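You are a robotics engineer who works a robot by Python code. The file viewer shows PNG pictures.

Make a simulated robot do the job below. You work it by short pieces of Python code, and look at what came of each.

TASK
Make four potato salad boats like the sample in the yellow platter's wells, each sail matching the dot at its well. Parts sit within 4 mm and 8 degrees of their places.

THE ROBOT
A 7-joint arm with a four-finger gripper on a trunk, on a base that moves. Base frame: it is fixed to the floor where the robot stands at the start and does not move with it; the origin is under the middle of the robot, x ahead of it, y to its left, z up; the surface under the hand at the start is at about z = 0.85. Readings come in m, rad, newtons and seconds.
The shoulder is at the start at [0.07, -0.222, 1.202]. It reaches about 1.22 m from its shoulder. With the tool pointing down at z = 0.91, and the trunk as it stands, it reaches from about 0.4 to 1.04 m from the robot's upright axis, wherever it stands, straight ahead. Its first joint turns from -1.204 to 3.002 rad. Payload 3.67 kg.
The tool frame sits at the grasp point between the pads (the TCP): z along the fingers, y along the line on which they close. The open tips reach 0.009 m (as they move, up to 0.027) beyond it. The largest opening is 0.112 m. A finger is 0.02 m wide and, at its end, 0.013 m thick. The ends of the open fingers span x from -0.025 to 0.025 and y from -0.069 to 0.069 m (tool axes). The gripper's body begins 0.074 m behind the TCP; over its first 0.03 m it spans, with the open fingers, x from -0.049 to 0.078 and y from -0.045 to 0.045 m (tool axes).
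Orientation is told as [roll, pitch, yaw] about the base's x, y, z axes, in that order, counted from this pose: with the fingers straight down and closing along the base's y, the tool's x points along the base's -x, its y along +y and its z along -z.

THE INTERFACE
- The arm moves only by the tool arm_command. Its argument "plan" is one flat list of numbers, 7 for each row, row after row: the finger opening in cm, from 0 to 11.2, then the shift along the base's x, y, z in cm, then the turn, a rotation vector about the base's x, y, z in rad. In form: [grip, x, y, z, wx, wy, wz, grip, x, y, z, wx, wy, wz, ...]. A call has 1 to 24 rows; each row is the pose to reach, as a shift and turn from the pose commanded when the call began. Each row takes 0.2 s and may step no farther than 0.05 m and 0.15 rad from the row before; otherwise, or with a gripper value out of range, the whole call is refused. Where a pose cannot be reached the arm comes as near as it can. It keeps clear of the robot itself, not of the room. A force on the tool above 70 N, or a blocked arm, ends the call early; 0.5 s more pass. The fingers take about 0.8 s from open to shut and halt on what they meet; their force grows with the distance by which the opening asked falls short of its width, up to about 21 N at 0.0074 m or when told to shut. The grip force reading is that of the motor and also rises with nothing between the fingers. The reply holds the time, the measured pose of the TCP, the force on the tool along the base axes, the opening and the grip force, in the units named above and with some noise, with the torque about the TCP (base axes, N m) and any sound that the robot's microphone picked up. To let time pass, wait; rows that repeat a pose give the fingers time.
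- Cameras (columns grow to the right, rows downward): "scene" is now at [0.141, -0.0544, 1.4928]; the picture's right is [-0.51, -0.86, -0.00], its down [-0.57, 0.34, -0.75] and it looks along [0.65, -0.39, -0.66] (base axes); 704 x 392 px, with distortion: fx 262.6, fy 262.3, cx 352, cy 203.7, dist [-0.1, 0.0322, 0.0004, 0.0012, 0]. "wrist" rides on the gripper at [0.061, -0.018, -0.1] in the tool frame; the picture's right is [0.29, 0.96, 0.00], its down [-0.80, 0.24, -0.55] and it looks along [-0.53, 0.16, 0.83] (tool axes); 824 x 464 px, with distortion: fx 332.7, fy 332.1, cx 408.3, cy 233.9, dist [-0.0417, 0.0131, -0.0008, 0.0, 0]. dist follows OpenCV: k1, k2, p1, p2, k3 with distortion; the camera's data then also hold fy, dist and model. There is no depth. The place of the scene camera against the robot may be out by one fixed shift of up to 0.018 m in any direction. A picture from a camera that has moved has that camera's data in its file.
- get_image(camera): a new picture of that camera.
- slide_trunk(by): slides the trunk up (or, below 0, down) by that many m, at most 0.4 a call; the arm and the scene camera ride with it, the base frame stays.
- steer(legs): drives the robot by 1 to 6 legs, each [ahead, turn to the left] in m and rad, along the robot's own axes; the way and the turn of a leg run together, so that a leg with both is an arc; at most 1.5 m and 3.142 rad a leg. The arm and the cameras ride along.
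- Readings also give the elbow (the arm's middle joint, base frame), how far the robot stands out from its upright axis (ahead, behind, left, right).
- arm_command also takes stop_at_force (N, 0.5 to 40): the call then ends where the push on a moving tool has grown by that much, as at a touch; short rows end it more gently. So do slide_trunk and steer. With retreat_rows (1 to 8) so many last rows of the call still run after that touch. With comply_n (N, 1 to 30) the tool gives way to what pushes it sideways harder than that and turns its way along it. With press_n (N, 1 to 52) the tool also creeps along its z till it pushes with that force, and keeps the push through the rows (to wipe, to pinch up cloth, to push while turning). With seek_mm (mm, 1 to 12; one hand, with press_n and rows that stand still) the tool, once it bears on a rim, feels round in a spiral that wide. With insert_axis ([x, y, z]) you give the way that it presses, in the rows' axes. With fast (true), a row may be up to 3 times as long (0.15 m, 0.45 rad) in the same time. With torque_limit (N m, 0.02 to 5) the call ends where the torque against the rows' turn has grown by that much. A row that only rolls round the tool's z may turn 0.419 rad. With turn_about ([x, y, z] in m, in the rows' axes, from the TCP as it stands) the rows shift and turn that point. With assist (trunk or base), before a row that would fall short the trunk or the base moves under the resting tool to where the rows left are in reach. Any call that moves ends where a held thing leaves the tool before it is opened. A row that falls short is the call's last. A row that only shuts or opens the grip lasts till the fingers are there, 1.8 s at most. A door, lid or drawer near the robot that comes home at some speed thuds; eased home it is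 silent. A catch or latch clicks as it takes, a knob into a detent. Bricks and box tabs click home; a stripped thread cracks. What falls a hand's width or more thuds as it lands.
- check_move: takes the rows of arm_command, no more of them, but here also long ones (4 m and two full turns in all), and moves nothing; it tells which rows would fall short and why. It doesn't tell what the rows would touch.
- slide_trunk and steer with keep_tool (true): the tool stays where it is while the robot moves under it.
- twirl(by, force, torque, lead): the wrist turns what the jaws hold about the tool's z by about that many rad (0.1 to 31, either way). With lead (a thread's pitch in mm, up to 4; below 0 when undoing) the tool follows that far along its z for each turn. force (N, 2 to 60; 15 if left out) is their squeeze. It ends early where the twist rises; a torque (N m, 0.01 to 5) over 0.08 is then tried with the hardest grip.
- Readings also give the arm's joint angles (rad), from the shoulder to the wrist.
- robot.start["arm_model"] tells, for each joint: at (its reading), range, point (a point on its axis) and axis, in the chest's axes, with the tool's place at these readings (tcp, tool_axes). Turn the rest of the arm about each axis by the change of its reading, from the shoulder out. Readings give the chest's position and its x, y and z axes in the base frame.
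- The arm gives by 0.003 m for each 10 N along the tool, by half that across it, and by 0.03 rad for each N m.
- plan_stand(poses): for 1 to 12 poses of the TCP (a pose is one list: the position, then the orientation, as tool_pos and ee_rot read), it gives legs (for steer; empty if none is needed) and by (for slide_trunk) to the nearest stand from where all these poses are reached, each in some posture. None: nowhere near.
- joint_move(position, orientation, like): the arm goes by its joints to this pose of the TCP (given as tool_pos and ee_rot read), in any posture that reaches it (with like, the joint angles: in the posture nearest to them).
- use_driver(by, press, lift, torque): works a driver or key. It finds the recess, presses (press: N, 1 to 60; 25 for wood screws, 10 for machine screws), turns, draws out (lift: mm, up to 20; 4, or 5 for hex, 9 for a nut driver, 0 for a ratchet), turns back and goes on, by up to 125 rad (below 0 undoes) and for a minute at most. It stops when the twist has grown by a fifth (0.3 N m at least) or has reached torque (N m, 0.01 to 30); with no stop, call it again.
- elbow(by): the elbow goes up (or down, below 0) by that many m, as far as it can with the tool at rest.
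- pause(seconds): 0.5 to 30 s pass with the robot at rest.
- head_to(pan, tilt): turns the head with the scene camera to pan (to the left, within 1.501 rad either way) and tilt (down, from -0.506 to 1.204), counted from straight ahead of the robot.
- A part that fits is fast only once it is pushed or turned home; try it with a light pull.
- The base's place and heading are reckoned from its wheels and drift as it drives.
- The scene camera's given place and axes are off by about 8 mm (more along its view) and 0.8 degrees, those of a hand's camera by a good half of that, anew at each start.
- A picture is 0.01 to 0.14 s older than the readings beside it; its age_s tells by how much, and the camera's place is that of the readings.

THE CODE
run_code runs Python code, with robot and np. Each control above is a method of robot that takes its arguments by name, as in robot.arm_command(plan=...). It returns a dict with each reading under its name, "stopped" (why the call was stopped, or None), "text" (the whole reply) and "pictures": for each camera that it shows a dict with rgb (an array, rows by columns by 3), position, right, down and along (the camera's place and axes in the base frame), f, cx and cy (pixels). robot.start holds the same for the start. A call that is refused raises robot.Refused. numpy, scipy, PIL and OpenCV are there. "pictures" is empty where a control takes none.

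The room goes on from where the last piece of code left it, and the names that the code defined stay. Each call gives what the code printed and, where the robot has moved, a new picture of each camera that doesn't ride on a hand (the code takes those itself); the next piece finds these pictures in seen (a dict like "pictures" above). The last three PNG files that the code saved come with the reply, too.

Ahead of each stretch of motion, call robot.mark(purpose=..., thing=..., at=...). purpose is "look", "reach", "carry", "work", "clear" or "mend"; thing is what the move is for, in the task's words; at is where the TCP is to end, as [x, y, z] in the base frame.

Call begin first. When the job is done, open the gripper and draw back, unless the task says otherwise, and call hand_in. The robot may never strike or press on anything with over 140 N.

Request:
begin()

```text
The code runs in /workdir/runs/start0.
time_s: 0.0
tool_pos: [0.633, 0.0665, 1.0988]
ee_rot: [0.001, -0.001, 0.001]
contact_force: [0.4, 0.4, 0.1]
torque: [0.02, -0.01, -0.01]
grip_width: 0.1122
finger_force: 0.0
joint angles: [2.611, -0.047, 0.564, 1.899, -0.339, -0.789, 0.761]
elbow: [0.3576, -0.1736, 1.6339]
trunk travel left (down, up): [-0.65, 0.19]
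robot x, y, heading: [-0.0002, -0.0002, 0.0]
stands out: [0.702, 0.28, 0.3, 0.3]
chest position: [-0.0006, -0.0003, 1.2029]
chest axes: [[1.0, 0.0, -0.0002], [0.0, 1.0, 0.0002], [0.0002, -0.0002, 1.0]]
head pan, tilt: [-0.538, 0.717]
at 0 s; pictures: scene
```

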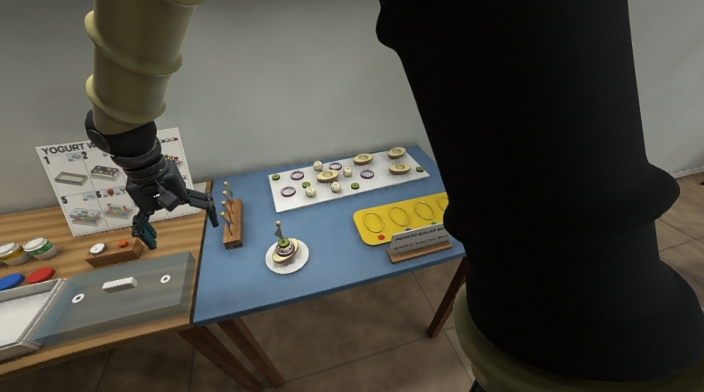

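```python
from PIL import Image
import json
print({k:(v if k!='pictures' else None) for k,v in robot.start.items()})
s=robot.get_image(camera='scene'); w=robot.get_image(camera='wrist')
print(s.keys())
for r in (s,w):
    for k,p in r['pictures'].items():
        print(k,{a:b for a,b in p.items() if a!='rgb'})
ps=s['pictures']['scene']; pw=w['pictures']['wrist']
Image.fromarray(ps['rgb']).crop((190,120,490,320)).resize((1500,1000),Image.LANCZOS).save('s0.png')
Image.fromarray(pw['rgb']).save('w0.png')
```

```text
{'stopped': None, 'text': 'time_s: 0.0\ntool_pos: [0.633, 0.0665, 1.0988]\nee_rot: [0.001, -0.001, 0.001]\ncontact_force: [0.4, 0.4, 0.1]\ntorque: [0.02, -0.01, -0.01]\ngrip_width: 0.1122\nfinger_force: 0.0\njoint angles: [2.611, -0.047, 0.564, 1.899, -0.339, -0.789, 0.761]\nelbow: [0.3576, -0.1736, 1.6339]\ntrunk travel left (down, up): [-0.65, 0.19]\nrobot x, y, heading: [-0.0002, -0.0002, 0.0]\nstands out: [0.702, 0.28, 0.3, 0.3]\nchest position: [-0.0006, -0.0003, 1.2029]\nchest axes: [[1.0, 0.0, -0.0002], [0.0, 1.0, 0.0002], [0.0002, -0.0002, 1.0]]\nhead pan, tilt: [-0.538, 0.717]', 'time_s': 0.0, 'tool_pos': [0.633, 0.0665, 1.0988], 'ee_rot': [0.001, -0.001, 0.001], 'contact_force': [0.4, 0.4, 0.1], 'torque': [0.02, -0.01, -0.01], 'grip_width': 0.1122, 'finger_force': 0.0, 'joint angles': [2.611, -0.047, 0.564, 1.899, -0.339, -0.789, 0.761], 'elbow': [0.3576, -0.1736, 1.6339], 'trunk travel left (down, up)': [-0.65, 0.19], 'robot x, y, heading': [-0.0002, -0.0002, 0.0], 'stands out': [0.702, 0.28, 0.3, 0.3], 'chest position': [-0.0006, -0.0003, 1.2029], 'chest axes': [[1.0, 0.0, -0.0002], [0.0, 1.0, 0.0002], [0.0002, -0.0002, 1.0]], 'head pan, tilt': [-0.538, 0.717], 'pictures': None, 'arm_model': {'at': [2.61031, -0.048, 0.56339, 1.89962, -0.33859, -0.78906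, 0.76044], 'range': [[-1.15192, 2.96706], [-0.40143, 2.56563], [-2.56563, 2.56563], [0.03491, 2.51327], [-2.86234, 2.86234], [-2.00713, 2.00713], [-3.00197, 3.00197]], 'point': [[0.0698, -0.136, 0.0001], [0.0698, -0.2213, 0.0001], [0.1487, -0.2138, 0.1345], [0.359, -0.1768, 0.4315], [0.464, -0.0937, 0.3478], [0.6319, 0.0661, 0.1179], [0.6319, 0.0661, 0.0629]], 'axis': [[0.0, -1.0, 0.0002], [0.8623, -0.0001, -0.5065], [0.5059, 0.0481, 0.8613], [-0.4811, 0.8445, 0.2354], [0.5143, 0.4893, -0.7043], [0.6896, -0.7242, 0.0004], [0.0004, -0.0001, -1.0]], 'slides': [False, False, False, False, False, False, False], 'tcp': [0.632, 0.066, -0.1036], 'tool_axes': [[-1.0, -0.0005, -0.0004], [-0.0005, 1.0, -0.0001], [0.0004, -0.0001, -1.0]]}}
dict_keys(['stopped', 'text', 'taken', 'pictures'])
scene {'position': array([ 0.141 , -0.0544,  1.4928]), 'right': array([-5.119e-01, -8.591e-01, -1.000e-04]), 'down': array([-0.5652,  0.3369, -0.753 ]), 'along': array([ 0.6469, -0.3854, -0.658 ]), 'f': 262.6, 'cx': 352.0, 'cy': 203.7, 'fy': 262.3, 'dist': array([-0.1   ,  0.0322,  0.0004,  0.0012,  0.    ]), 'model': 'radial', 'age_s': 0.07}
wrist {'position': array([0.5701, 0.0477, 1.1982]), 'right': array([-2.890e-01,  9.574e-01, -2.000e-04]), 'down': array([0.7966, 0.2406, 0.5544]), 'along': array([ 0.5308,  0.1602, -0.8322]), 'f': 332.7, 'cx': 408.3, 'cy': 233.9, 'fy': 332.1, 'dist': array([-0.0417,  0.0131, -0.0008,  0.    ,  0.    ]), 'model': 'radial', 'age_s': 0.094}
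at 0 s; pictures: s0.png, w0.png
```

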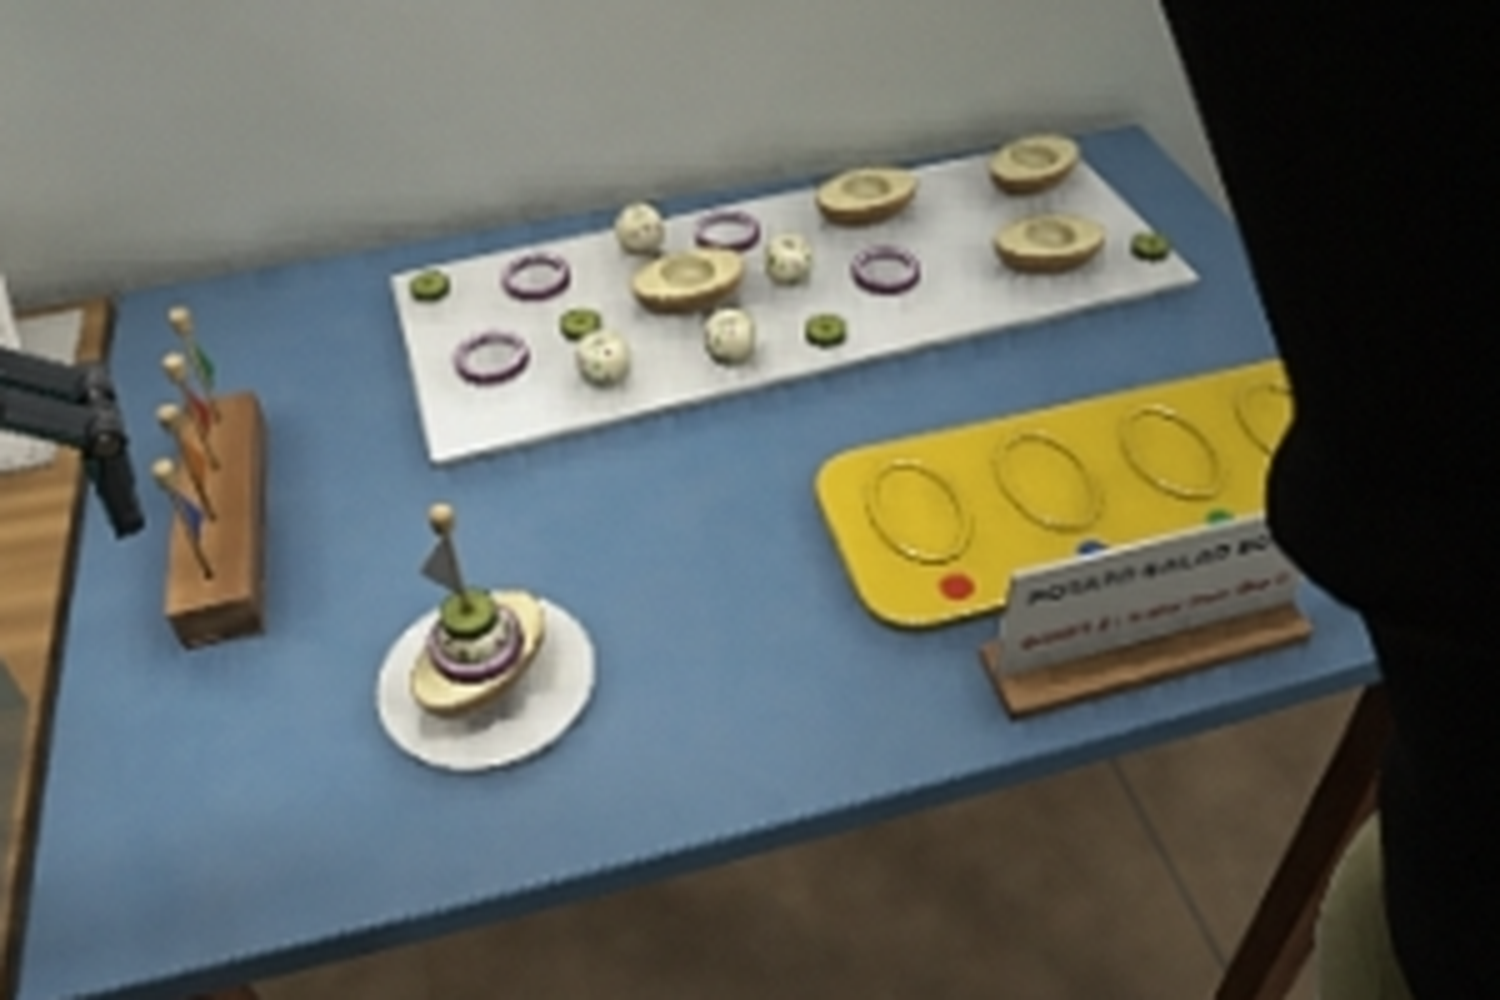

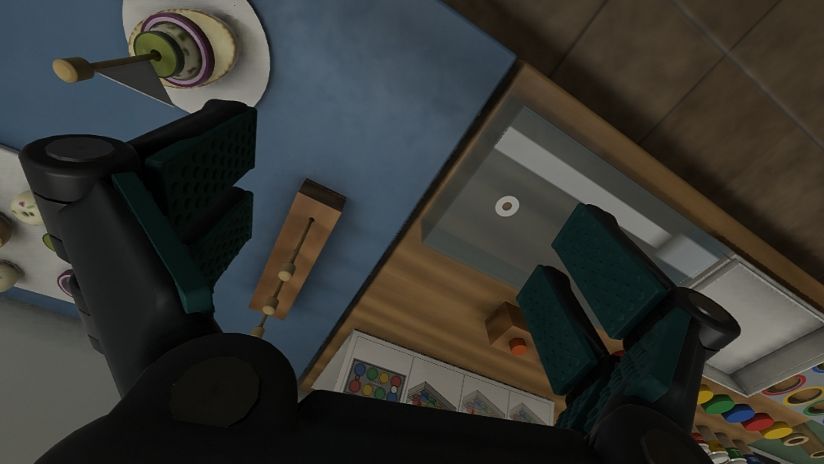

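```python
import cv2, pickle
from scipy.spatial.transform import Rotation as Rot
def K(p): return np.array([[p['f'],0,p['cx']],[0,p.get('fy',p['f']),p['cy']],[0,0,1.]])
def Rc(p): return np.array([p['right'],p['down'],p['along']]).T
def ray(p,uv):
    uv=np.array(uv,float).reshape(-1,1,2)
    n=cv2.undistortPointsIter(uv,K(p),np.array(p['dist'],float),None,None,(3,50,1e-9)).reshape(-1,2)
    d=np.c_[n,np.ones(len(n))]@Rc(p).T
    return d/np.linalg.norm(d,axis=1,keepdims=True)
def onz(p,uv,z):
    d=ray(p,uv); t=(z-p['position'][2])/d[:,2]
    return (p['position']+d*t[:,None]).squeeze()
def proj(p,X):
    X=np.array(X,float).reshape(-1,3); c=(X-p['position'])@Rc(p)
    x=c[:,0]/c[:,2]; y=c[:,1]/c[:,2]; k1,k2,p1,p2,k3=p['dist']; r2=x*x+y*y
    g=1+k1*r2+k2*r2*r2+k3*r2**3
    xd=x*g+2*p1*x*y+p2*(r2+2*x*x); yd=y*g+p1*(r2+2*y*y)+2*p2*x*y
    out=np.c_[xd*p['f']+p['cx'],yd*p.get('fy',p['f'])+p['cy']]
    out[(c[:,2]<=0.005)|(r2>4)]=-1e4
    return out.squeeze()
def tri(pairs):
    A=np.zeros((3,3));b=np.zeros(3)
    for p,uv in pairs:
        d=ray(p,uv)[0]; M=np.eye(3)-np.outer(d,d); A+=M; b+=M@p['position']
    X=np.linalg.solve(A,b)
    return X,[np.round(proj(p,X)-uv,1) for p,uv in pairs]
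def top(p,z,xr,yr,res=0.001,grid=0.05,gain=1.0):
    xs=np.arange(xr[1],xr[0],-res); ys=np.arange(yr[1],yr[0],-res)
    Y,X=np.meshgrid(ys,xs); P=np.c_[X.ravel(),Y.ravel(),np.full(X.size,z)]
    uv=proj(p,P).reshape(X.shape+(2,)).astype(np.float32)
    im=cv2.remap(p['rgb'],uv[...,0],uv[...,1],cv2.INTER_CUBIC)
    im=np.clip(im.astype(float)*gain,0,255).astype(np.uint8)
    if grid:
        for gx in np.arange(np.ceil(xr[0]/grid)*grid,xr[1],grid):
            r=int(round((xr[1]-gx)/res)); cv2.line(im,(0,r),(12,r),(255,0,0),1); cv2.putText(im,'%.2f'%gx,(14,r+4),0,0.4,(255,0,0),1)
            for gy in np.arange(np.ceil(yr[0]/grid)*grid,yr[1],grid):
                c=int(round((yr[1]-gy)/res)); cv2.drawMarker(im,(c,r),(255,0,0),cv2.MARKER_CROSS,5,1)
        for gy in np.arange(np.ceil(yr[0]/grid)*grid,yr[1],grid):
            c=int(round((yr[1]-gy)/res)); cv2.putText(im,'%.2f'%gy,(c-18,12),0,0.4,(255,0,0),1)
    return im
def save(im,n): Image.fromarray(im).save(n)
def crop(p,box,sc,n,gain=1.0,ticks=True):
    im=p['rgb'] if isinstance(p,dict) else p
    x0,y0,x1,y1=box
    c=cv2.resize(im[y0:y1,x0:x1],None,fx=sc,fy=sc,interpolation=cv2.INTER_CUBIC)
    c=np.clip(c.astype(float)*gain,0,255).astype(np.uint8)
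    if ticks:
        st=10 if sc>=5 else 20 if sc>=2.5 else 50
        for x in range((x0//st+1)*st,x1,st):
            u=int((x-x0+.5)*sc); cv2.line(c,(u,0),(u,8),(255,0,0),1); cv2.putText(c,str(x),(u-12,20),0,0.4,(255,0,0),1)
        for y in range((y0//st+1)*st,y1,st):
            v=int((y-y0+.5)*sc); cv2.line(c,(0,v),(8,v),(255,0,0),1); cv2.putText(c,str(y),(10,v+4),0,0.4,(255,0,0),1)
    if n: save(c,n)
    return c
def avg(cam,n=6):
    L=[robot.get_image(camera=cam)['pictures'][cam] for i in range(n)]
    p=dict(L[-1]); p['rgb']=np.mean([l['rgb'].astype(float) for l in L],0).round().astype(np.uint8)
    for k in ('position','right','down','along'): p[k]=np.mean([l[k] for l in L],0)
    return p
S0=avg('scene'); W0=avg('wrist')
save(top(S0,0.85,(0.2,1.1),(-0.95,0.3)),'t0.png')
crop(W0,(0,0,400,350),3.5,'w0.png',1.6)
crop(S0,(380,190,480,280),12,'s0.png',1.2)
```

```text
at 0 s; pictures: t0.png, w0.png, s0.png
```

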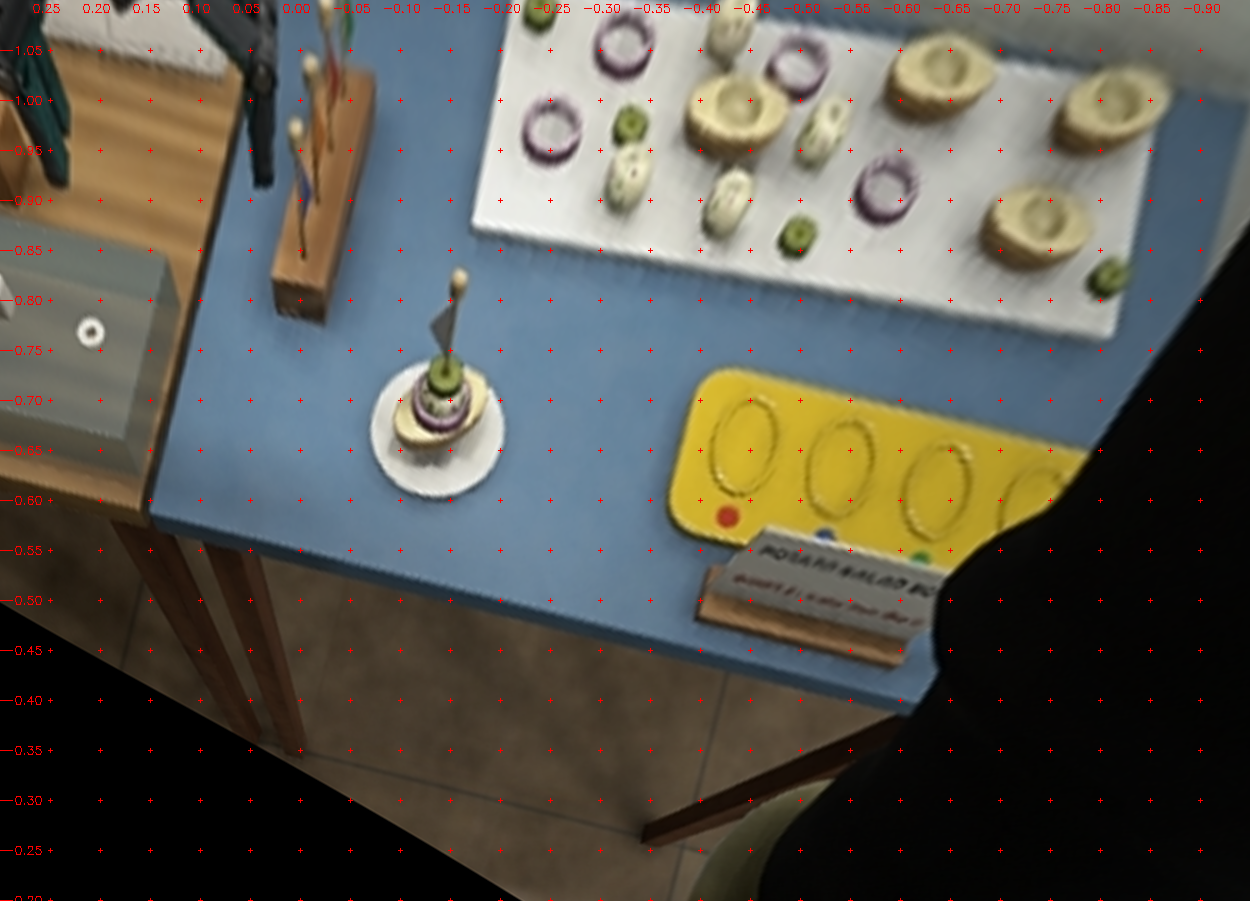

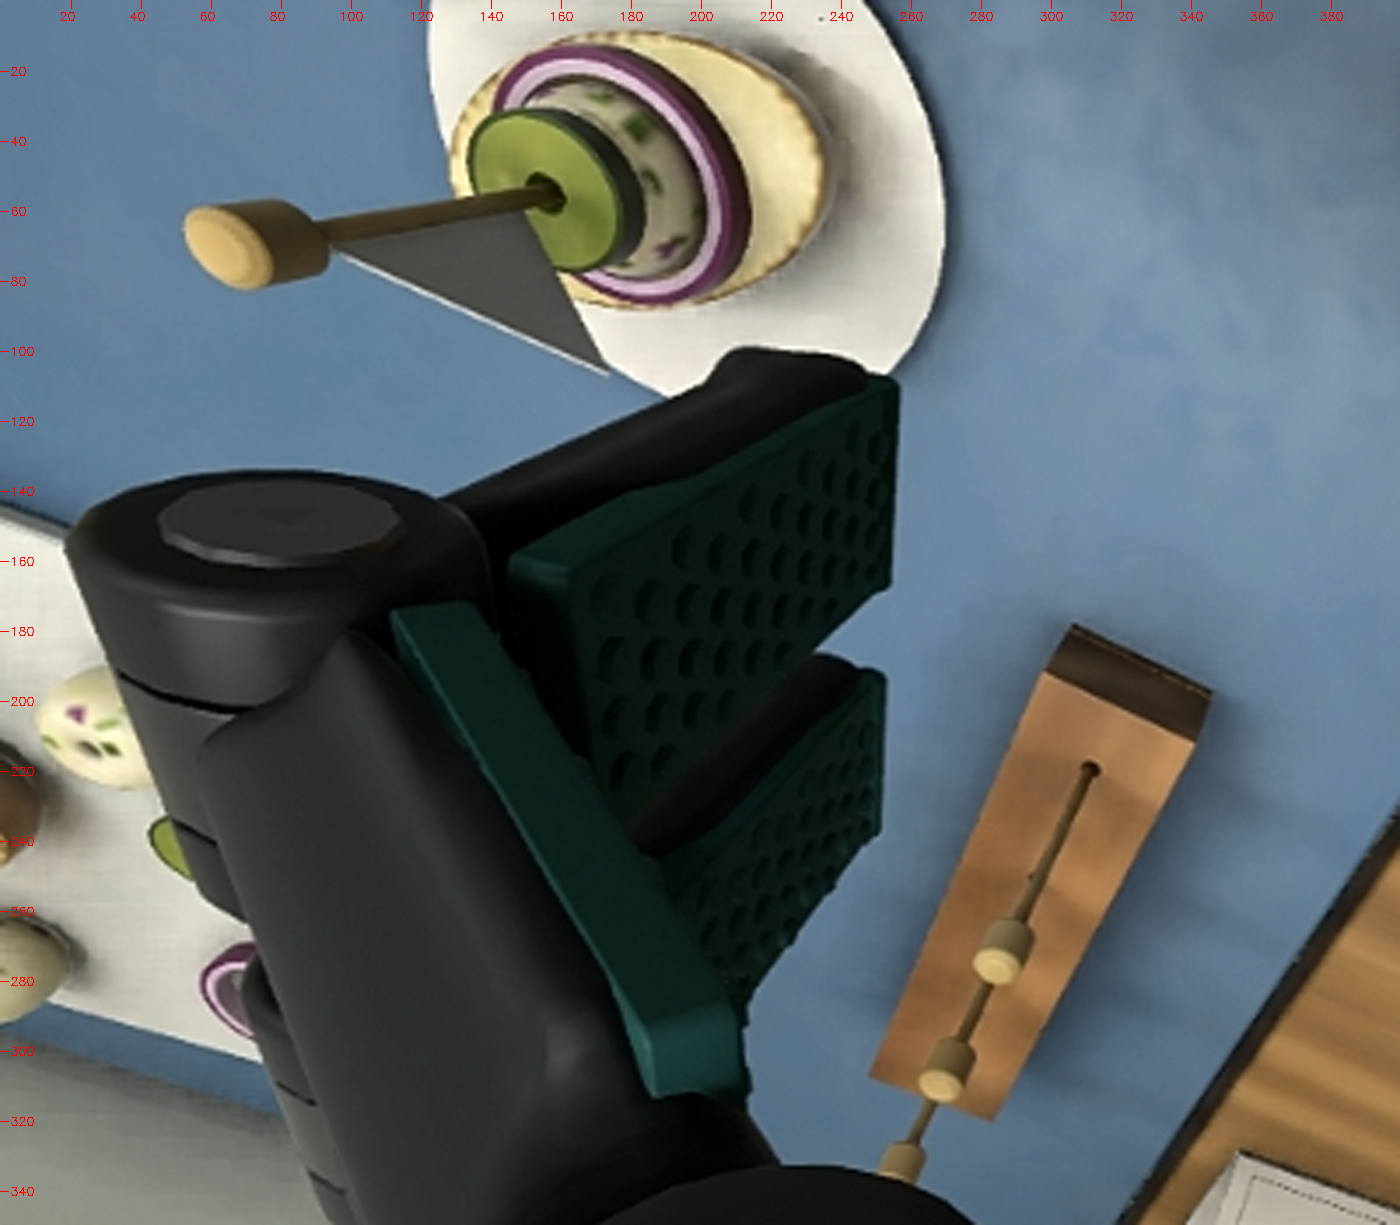

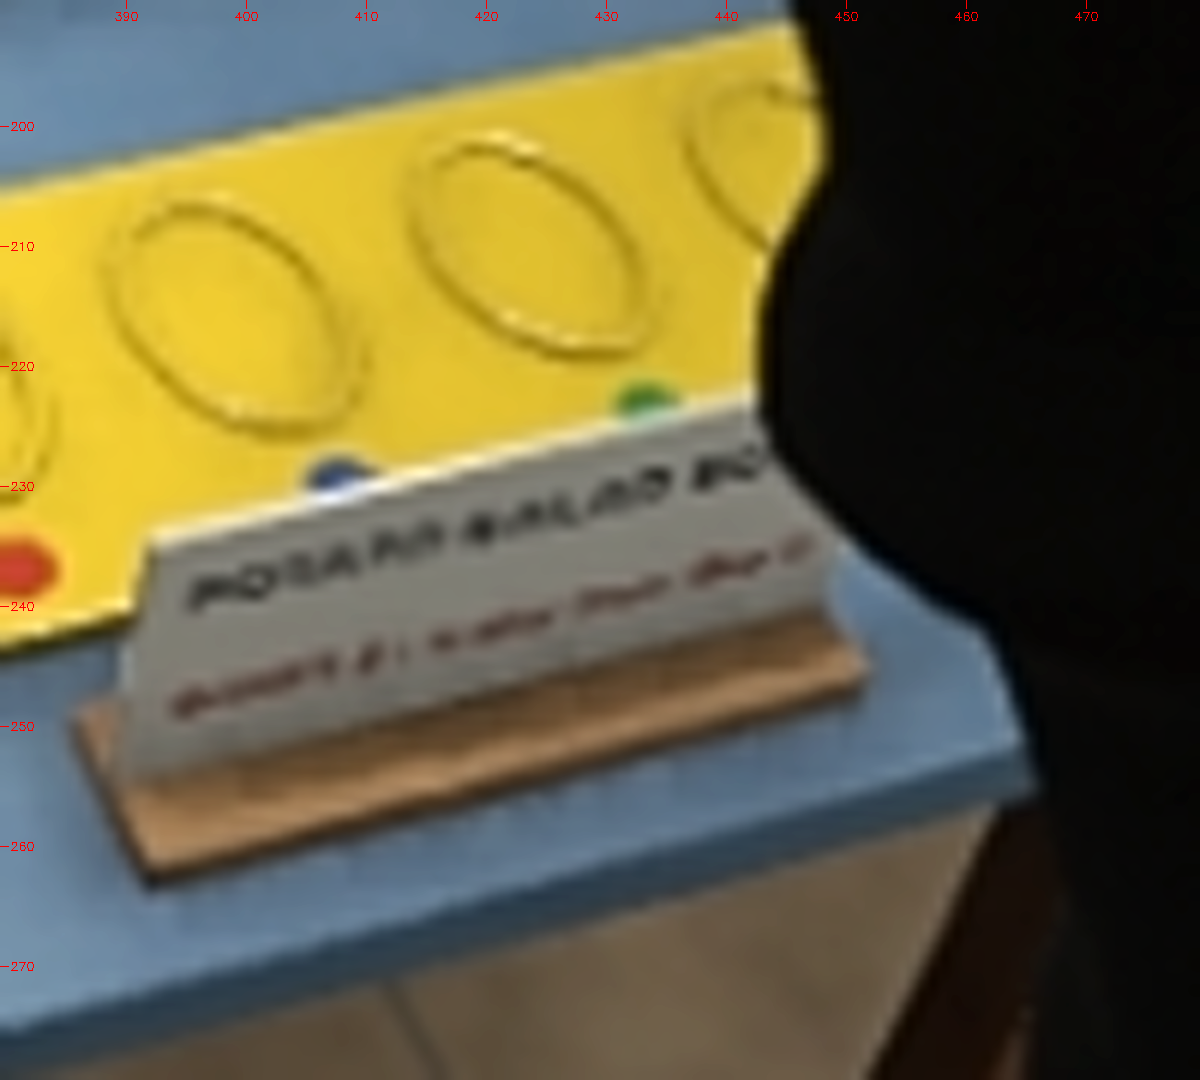

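```python
crop(S0,(210,170,320,285),11,'s0.png',1.2)
crop(S0,(260,135,440,220),8,'s1.png',1.1)
print(onz(S0,[[193,321],[463,251]],0.85))
```

```text
[[ 0.59022511  0.15022146  0.85      ]
 [ 0.40134012 -0.61413523  0.85      ]]
at 0 s; pictures: s0.png, s1.png
```

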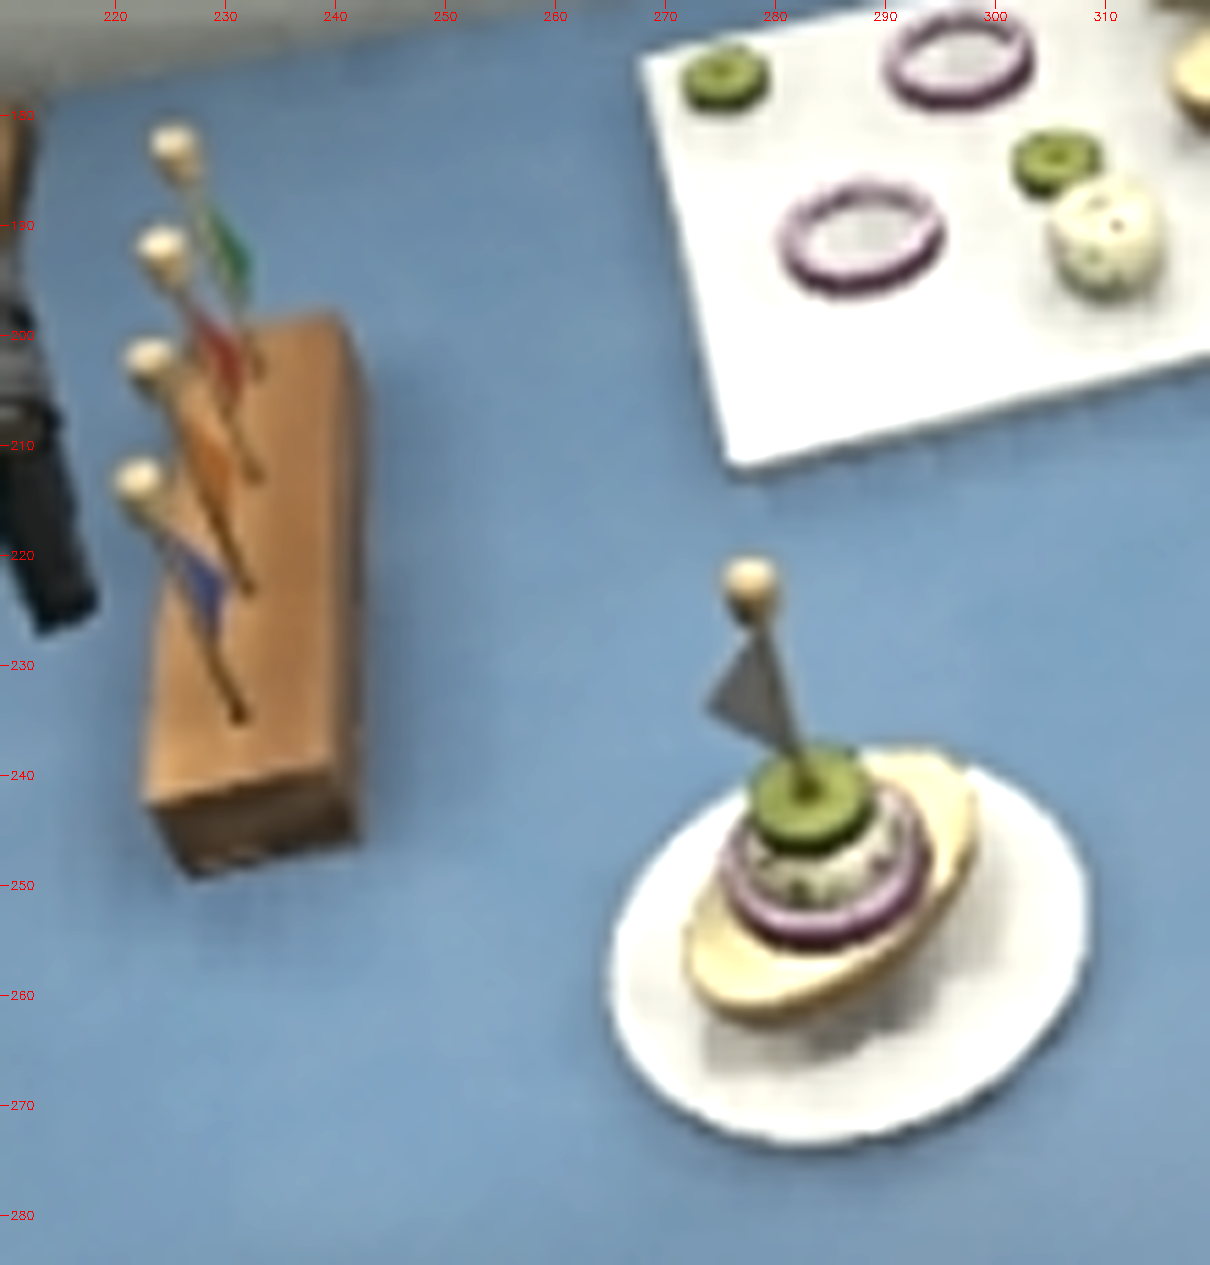

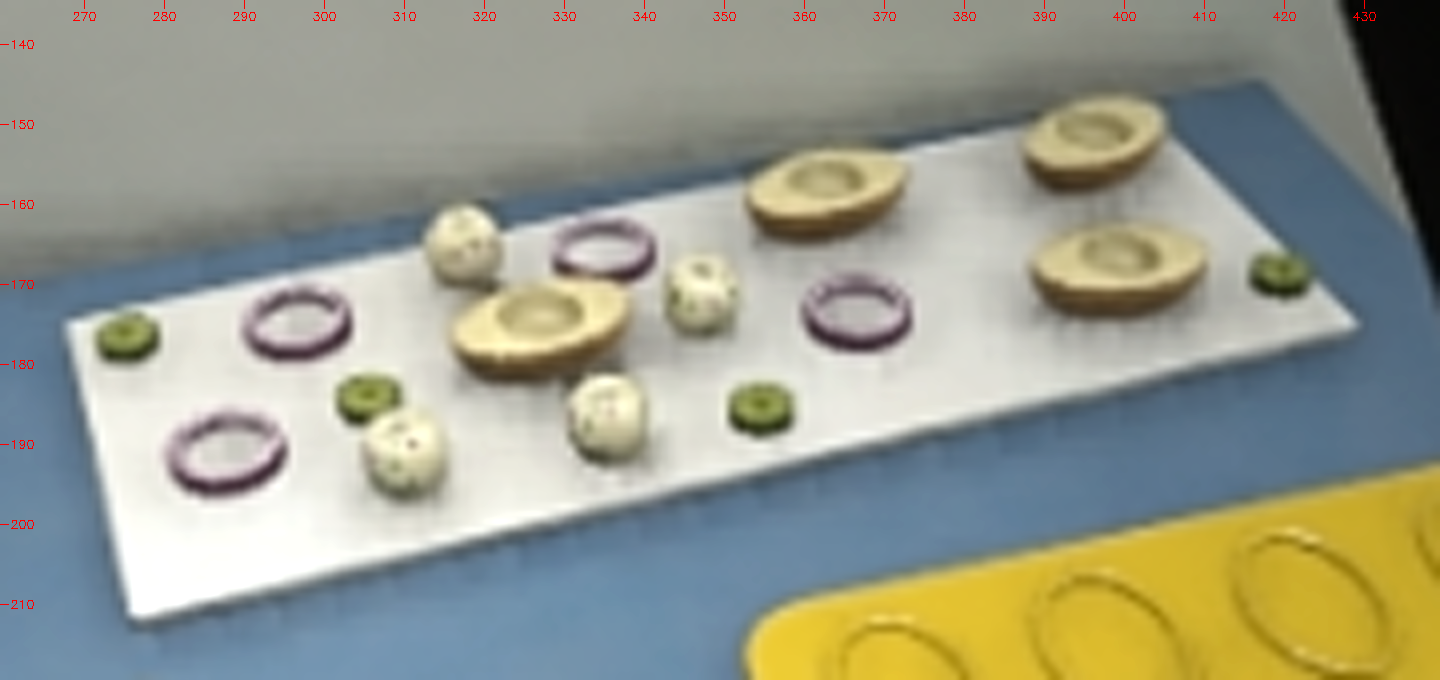

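```python
np.set_printoptions(precision=4,suppress=True,linewidth=160)
pts={'headtop':((277.6,222),(65,70)),'pickhole':((282.7,241.3),(155,55)),'sailtip':((273.4,234),(173.5,107)),
'rackhole':((231.2,235),(311,219)),'bluehead':((222.2,213),(284.5,275)),'orangehead':((223,202),(268,309.5)),'tablecorner':((193,321),(517,60)),
'rack c1':((222.5,242.5),(340.5,212)),'rack c2':((239.5,239),(297,192)),'rack b':((226.7,249.5),(345.5,197))}
for k,(a,b) in pts.items(): print(k,*tri([(S0,a),(W0,b)]))
hull=[(272,256),(274,259.5),(279,261.2),(285,259),(292,254.5),(297,248),(298,243),(296,239),(293,237.5),(273.5,251)]
P=onz(S0,hull,0.885); print(cv2.fitEllipse((P[:,:2]*1000).astype(np.float32)))
hw=[(128.5,48),(132,33),(142,20),(160,11),(182,8.5),(205,14),(225,27),(234,47),(228,67),(215,79),(190,87.5),(170,86)]
P=onz(W0,hw,0.885); print(cv2.fitEllipse((P[:,:2]*1000).astype(np.float32)))
th=-0.245
poses=[[1.08,-0.24,0.87,0,0,th],[0.98,-0.8,0.88,0,0,th+1.57],[0.82,-0.8,0.87,0,0,th],[0.585,-0.735,0.88,0,0,th],[0.655,-0.445,1.05,0,0,th],[0.97,-0.04,1.05,0,0,th],[0.82,0,0.95,0,0,th]]
print(robot.plan_stand(poses=poses))
```

```text
headtop [ 0.6506 -0.1301  1.0045] [array([-0.5,  2.4]), array([-11.8,   5.9])]
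pickhole [ 0.6489 -0.1286  0.9303] [array([-0.8,  2.2]), array([-8.9,  3.6])]
sailtip [ 0.6817 -0.1139  0.9375] [array([-0.7,  2.2]), array([-8.1,  4.1])]
rackhole [ 0.7687 -0.0023  0.9123] [array([-1.4,  2.1]), array([-6.6,  2.7])]
bluehead [ 0.7828 -0.0043  0.988 ] [array([-0.7,  2.8]), array([-7.6,  6.5])]
orangehead [ 0.8424 -0.0165  0.9792] [array([-0. ,  2.7]), array([-5.4,  7.5])]
tablecorner [0.5737 0.1453 0.8744] [array([-1.3,  0.4]), array([-2.9, -1. ])]
rack c1 [0.7455 0.0259 0.92  ] [array([-1.5,  1.6]), array([-6.2,  1.5])]
rack c2 [ 0.7453 -0.0206  0.9068] [array([-1.3,  2.1]), array([-6.9,  2.7])]
rack b [0.747  0.025  0.8856] [array([-1.7,  1.7]), array([-6.2,  1.1])]
((664.727783203125, -136.6264190673828), (60.78609848022461, 95.3931884765625), 30.621726989746094)
((647.1593017578125, -128.7965545654297), (57.175655364990234, 92.47119903564453), 27.299165725708008)
{'stopped': None, 'text': 'legs: [[0.0, -0.588], [0.2704, 0.0], [0.0, 0.588]]\nby: -0.1', 'legs': [[0.0, -0.588], [0.2704, 0.0], [0.0, 0.588]], 'by': -0.1, 'pictures': {}}
at 0 s; pictures: scene
```

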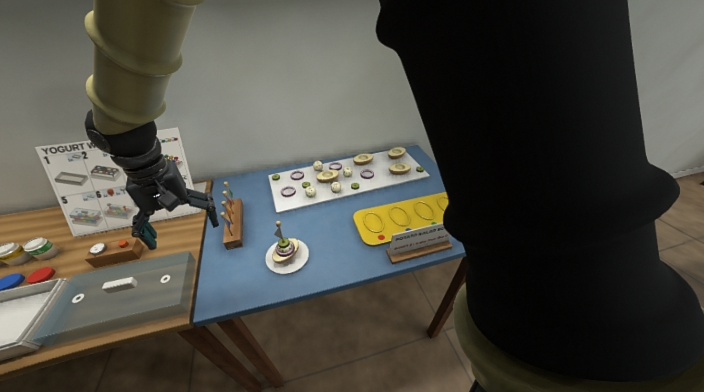

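```python
print(onz(S0,[[213,179],[417,144]],0.86))
def Rz(a): return Rot.from_rotvec([0,0,a]).as_matrix()
cur=np.array(robot.start['tool_pos'])
def test(base,h,T):
    for t in T:
        p=Rz(-h)@(np.array(t[:3])-[base[0],base[1],0]); y=t[3]-h
        r=robot.check_move(plan=[8,*((p-cur)*100),0,0,y])
        print(np.round(t,2),r['text'][:200].replace('\n',' | '))
T=[[1.05,-0.235,0.86,th],[0.95,-0.77,0.87,th+1.57],[0.95,-0.77,0.87,th-1.57],[0.8,-0.78,0.86,th],[0.575,-0.725,0.87,th],[0.575,-0.725,1.05,th+1.57],[0.575,-0.725,1.05,th-1.57],[0.645,-0.44,0.87,th],[0.645,-0.44,1.08,th+1.57],[0.645,-0.44,1.08,th-1.57],[0.97,-0.04,1.05,th],[0.8,0,0.97,th]]
test((0.175,-0.16),-0.5,T)
```

```text
[[ 1.2025  0.0003  0.86  ]
 [ 0.9881 -0.9391  0.86  ]]
[ 1.05 -0.24  0.86 -0.24] every row is in reach
[ 0.95 -0.77  0.87  1.33] every row is in reach
[ 0.95 -0.77  0.87 -1.82] every row is in reach
[ 0.8  -0.78  0.86 -0.24] every row is in reach
[ 0.57 -0.72  0.87 -0.24] every row is in reach
[ 0.57 -0.72  1.05  1.33] every row is in reach
[ 0.57 -0.72  1.05 -1.82] every row is in reach
[ 0.64 -0.44  0.87 -0.24] every row is in reach
[ 0.64 -0.44  1.08  1.33] every row is in reach
[ 0.64 -0.44  1.08 -1.82] every row is in reach
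[ 0.97 -0.04  1.05 -0.24] every row is in reach
[ 0.8   0.    0.97 -0.24] every row is in reach
at 0 s; pictures: scene
```

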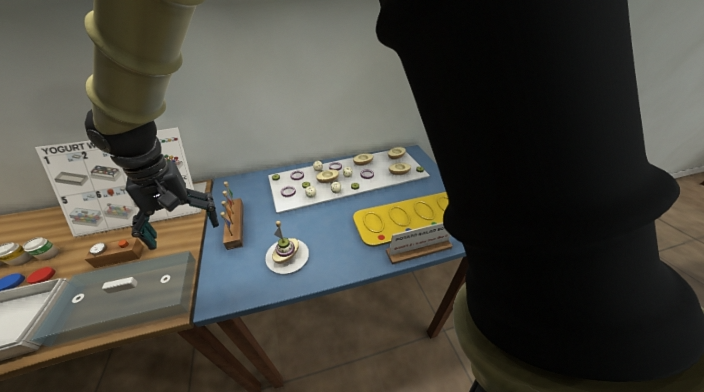

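```python
robot.mark(purpose='reach',thing='potato boat parts on the tray',at=[0.76,-0.40,1.10])
r=robot.steer(legs=[[0,-0.38]]); print(r['text'])
W1=avg('wrist'); S1=avg('scene')
crop(W1,(0,0,824,464),1.8,'w1.png',1.5)
```

```text
time_s: 1.7
tool_pos: [0.6078, -0.1818, 1.0976]
ee_rot: [0.0, 0.001, -0.394]
contact_force: [0.1, -0.3, 0.1]
torque: [0.0, -0.01, -0.04]
grip_width: 0.1122
finger_force: 0.1
joint angles: [2.611, -0.047, 0.564, 1.901, -0.337, -0.787, 0.759]
elbow: [0.2632, -0.3007, 1.6313]
trunk travel left (down, up): [-0.65, 0.19]
robot x, y, heading: [-0.0046, 0.0017, -0.402]
stands out: [0.702, 0.28, 0.3, 0.3]
chest position: [-0.0004, 0.0001, 1.2029]
chest axes: [[0.9228, -0.3852, -0.0002], [0.3852, 0.9228, -0.0004], [0.0003, 0.0003, 1.0]]
head pan, tilt: [-0.538, 0.717]
at 2 s; pictures: scene, w1.png
```

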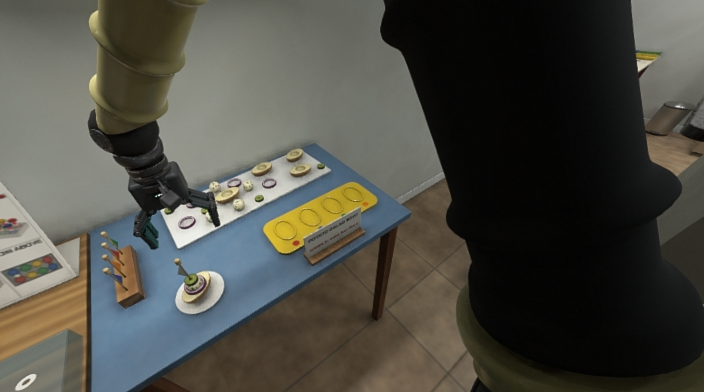

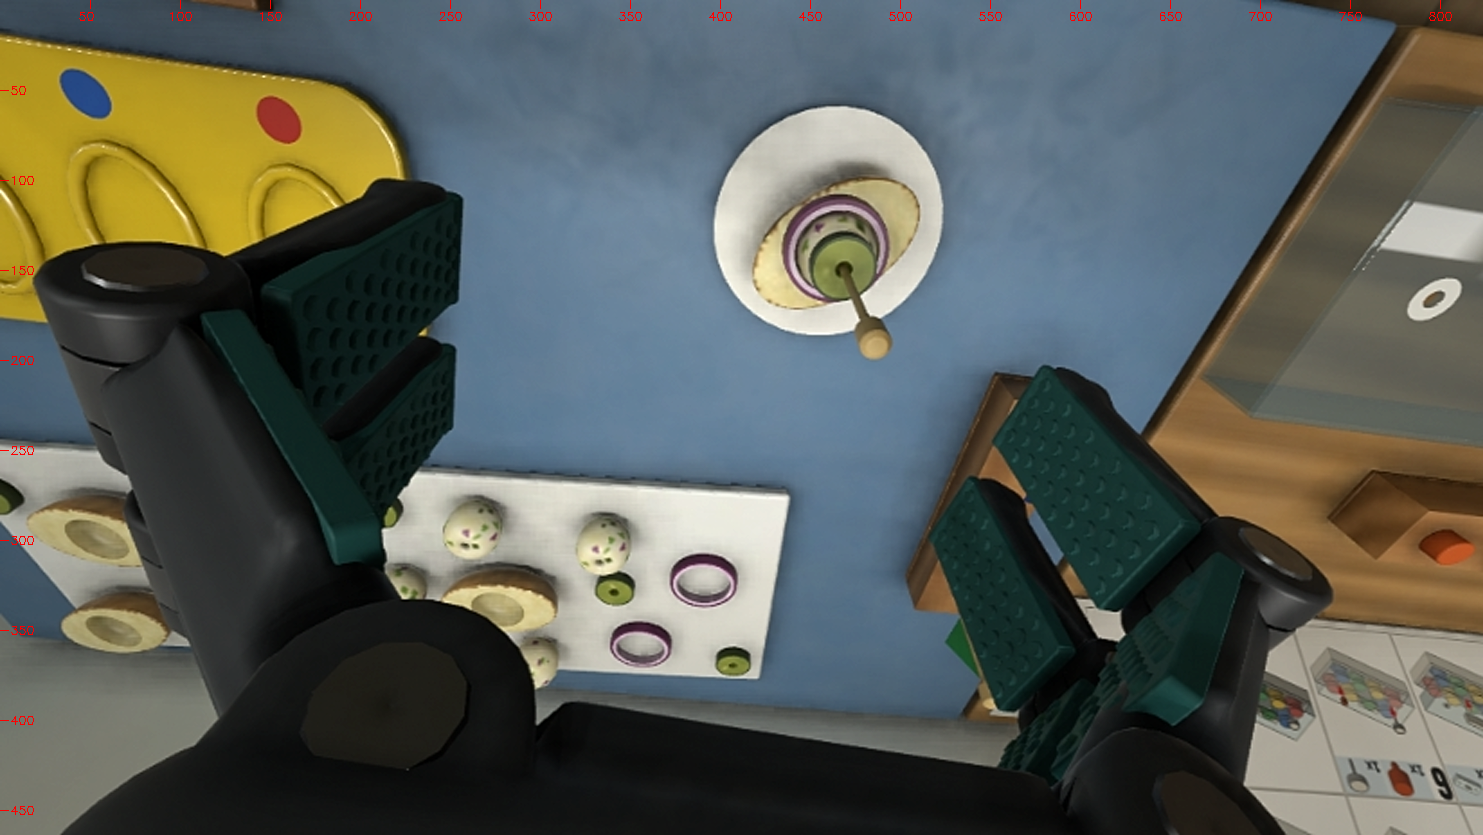

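```python
crop(W1,(390,50,540,210),8,'w1.png',1.4)
crop(S1,(255,175,385,270),10,'s1.png',1.2)
crop(S1,(90,220,240,325),9,'s2.png',1.2)
print(W1['position'],W1['right'],W1['along'])
```

```text
[ 0.5459 -0.1754  1.1971] [ 0.1029  0.9947 -0.0001] [ 0.5507 -0.057  -0.8328]
at 2 s; pictures: w1.png, s1.png, s2.png
```

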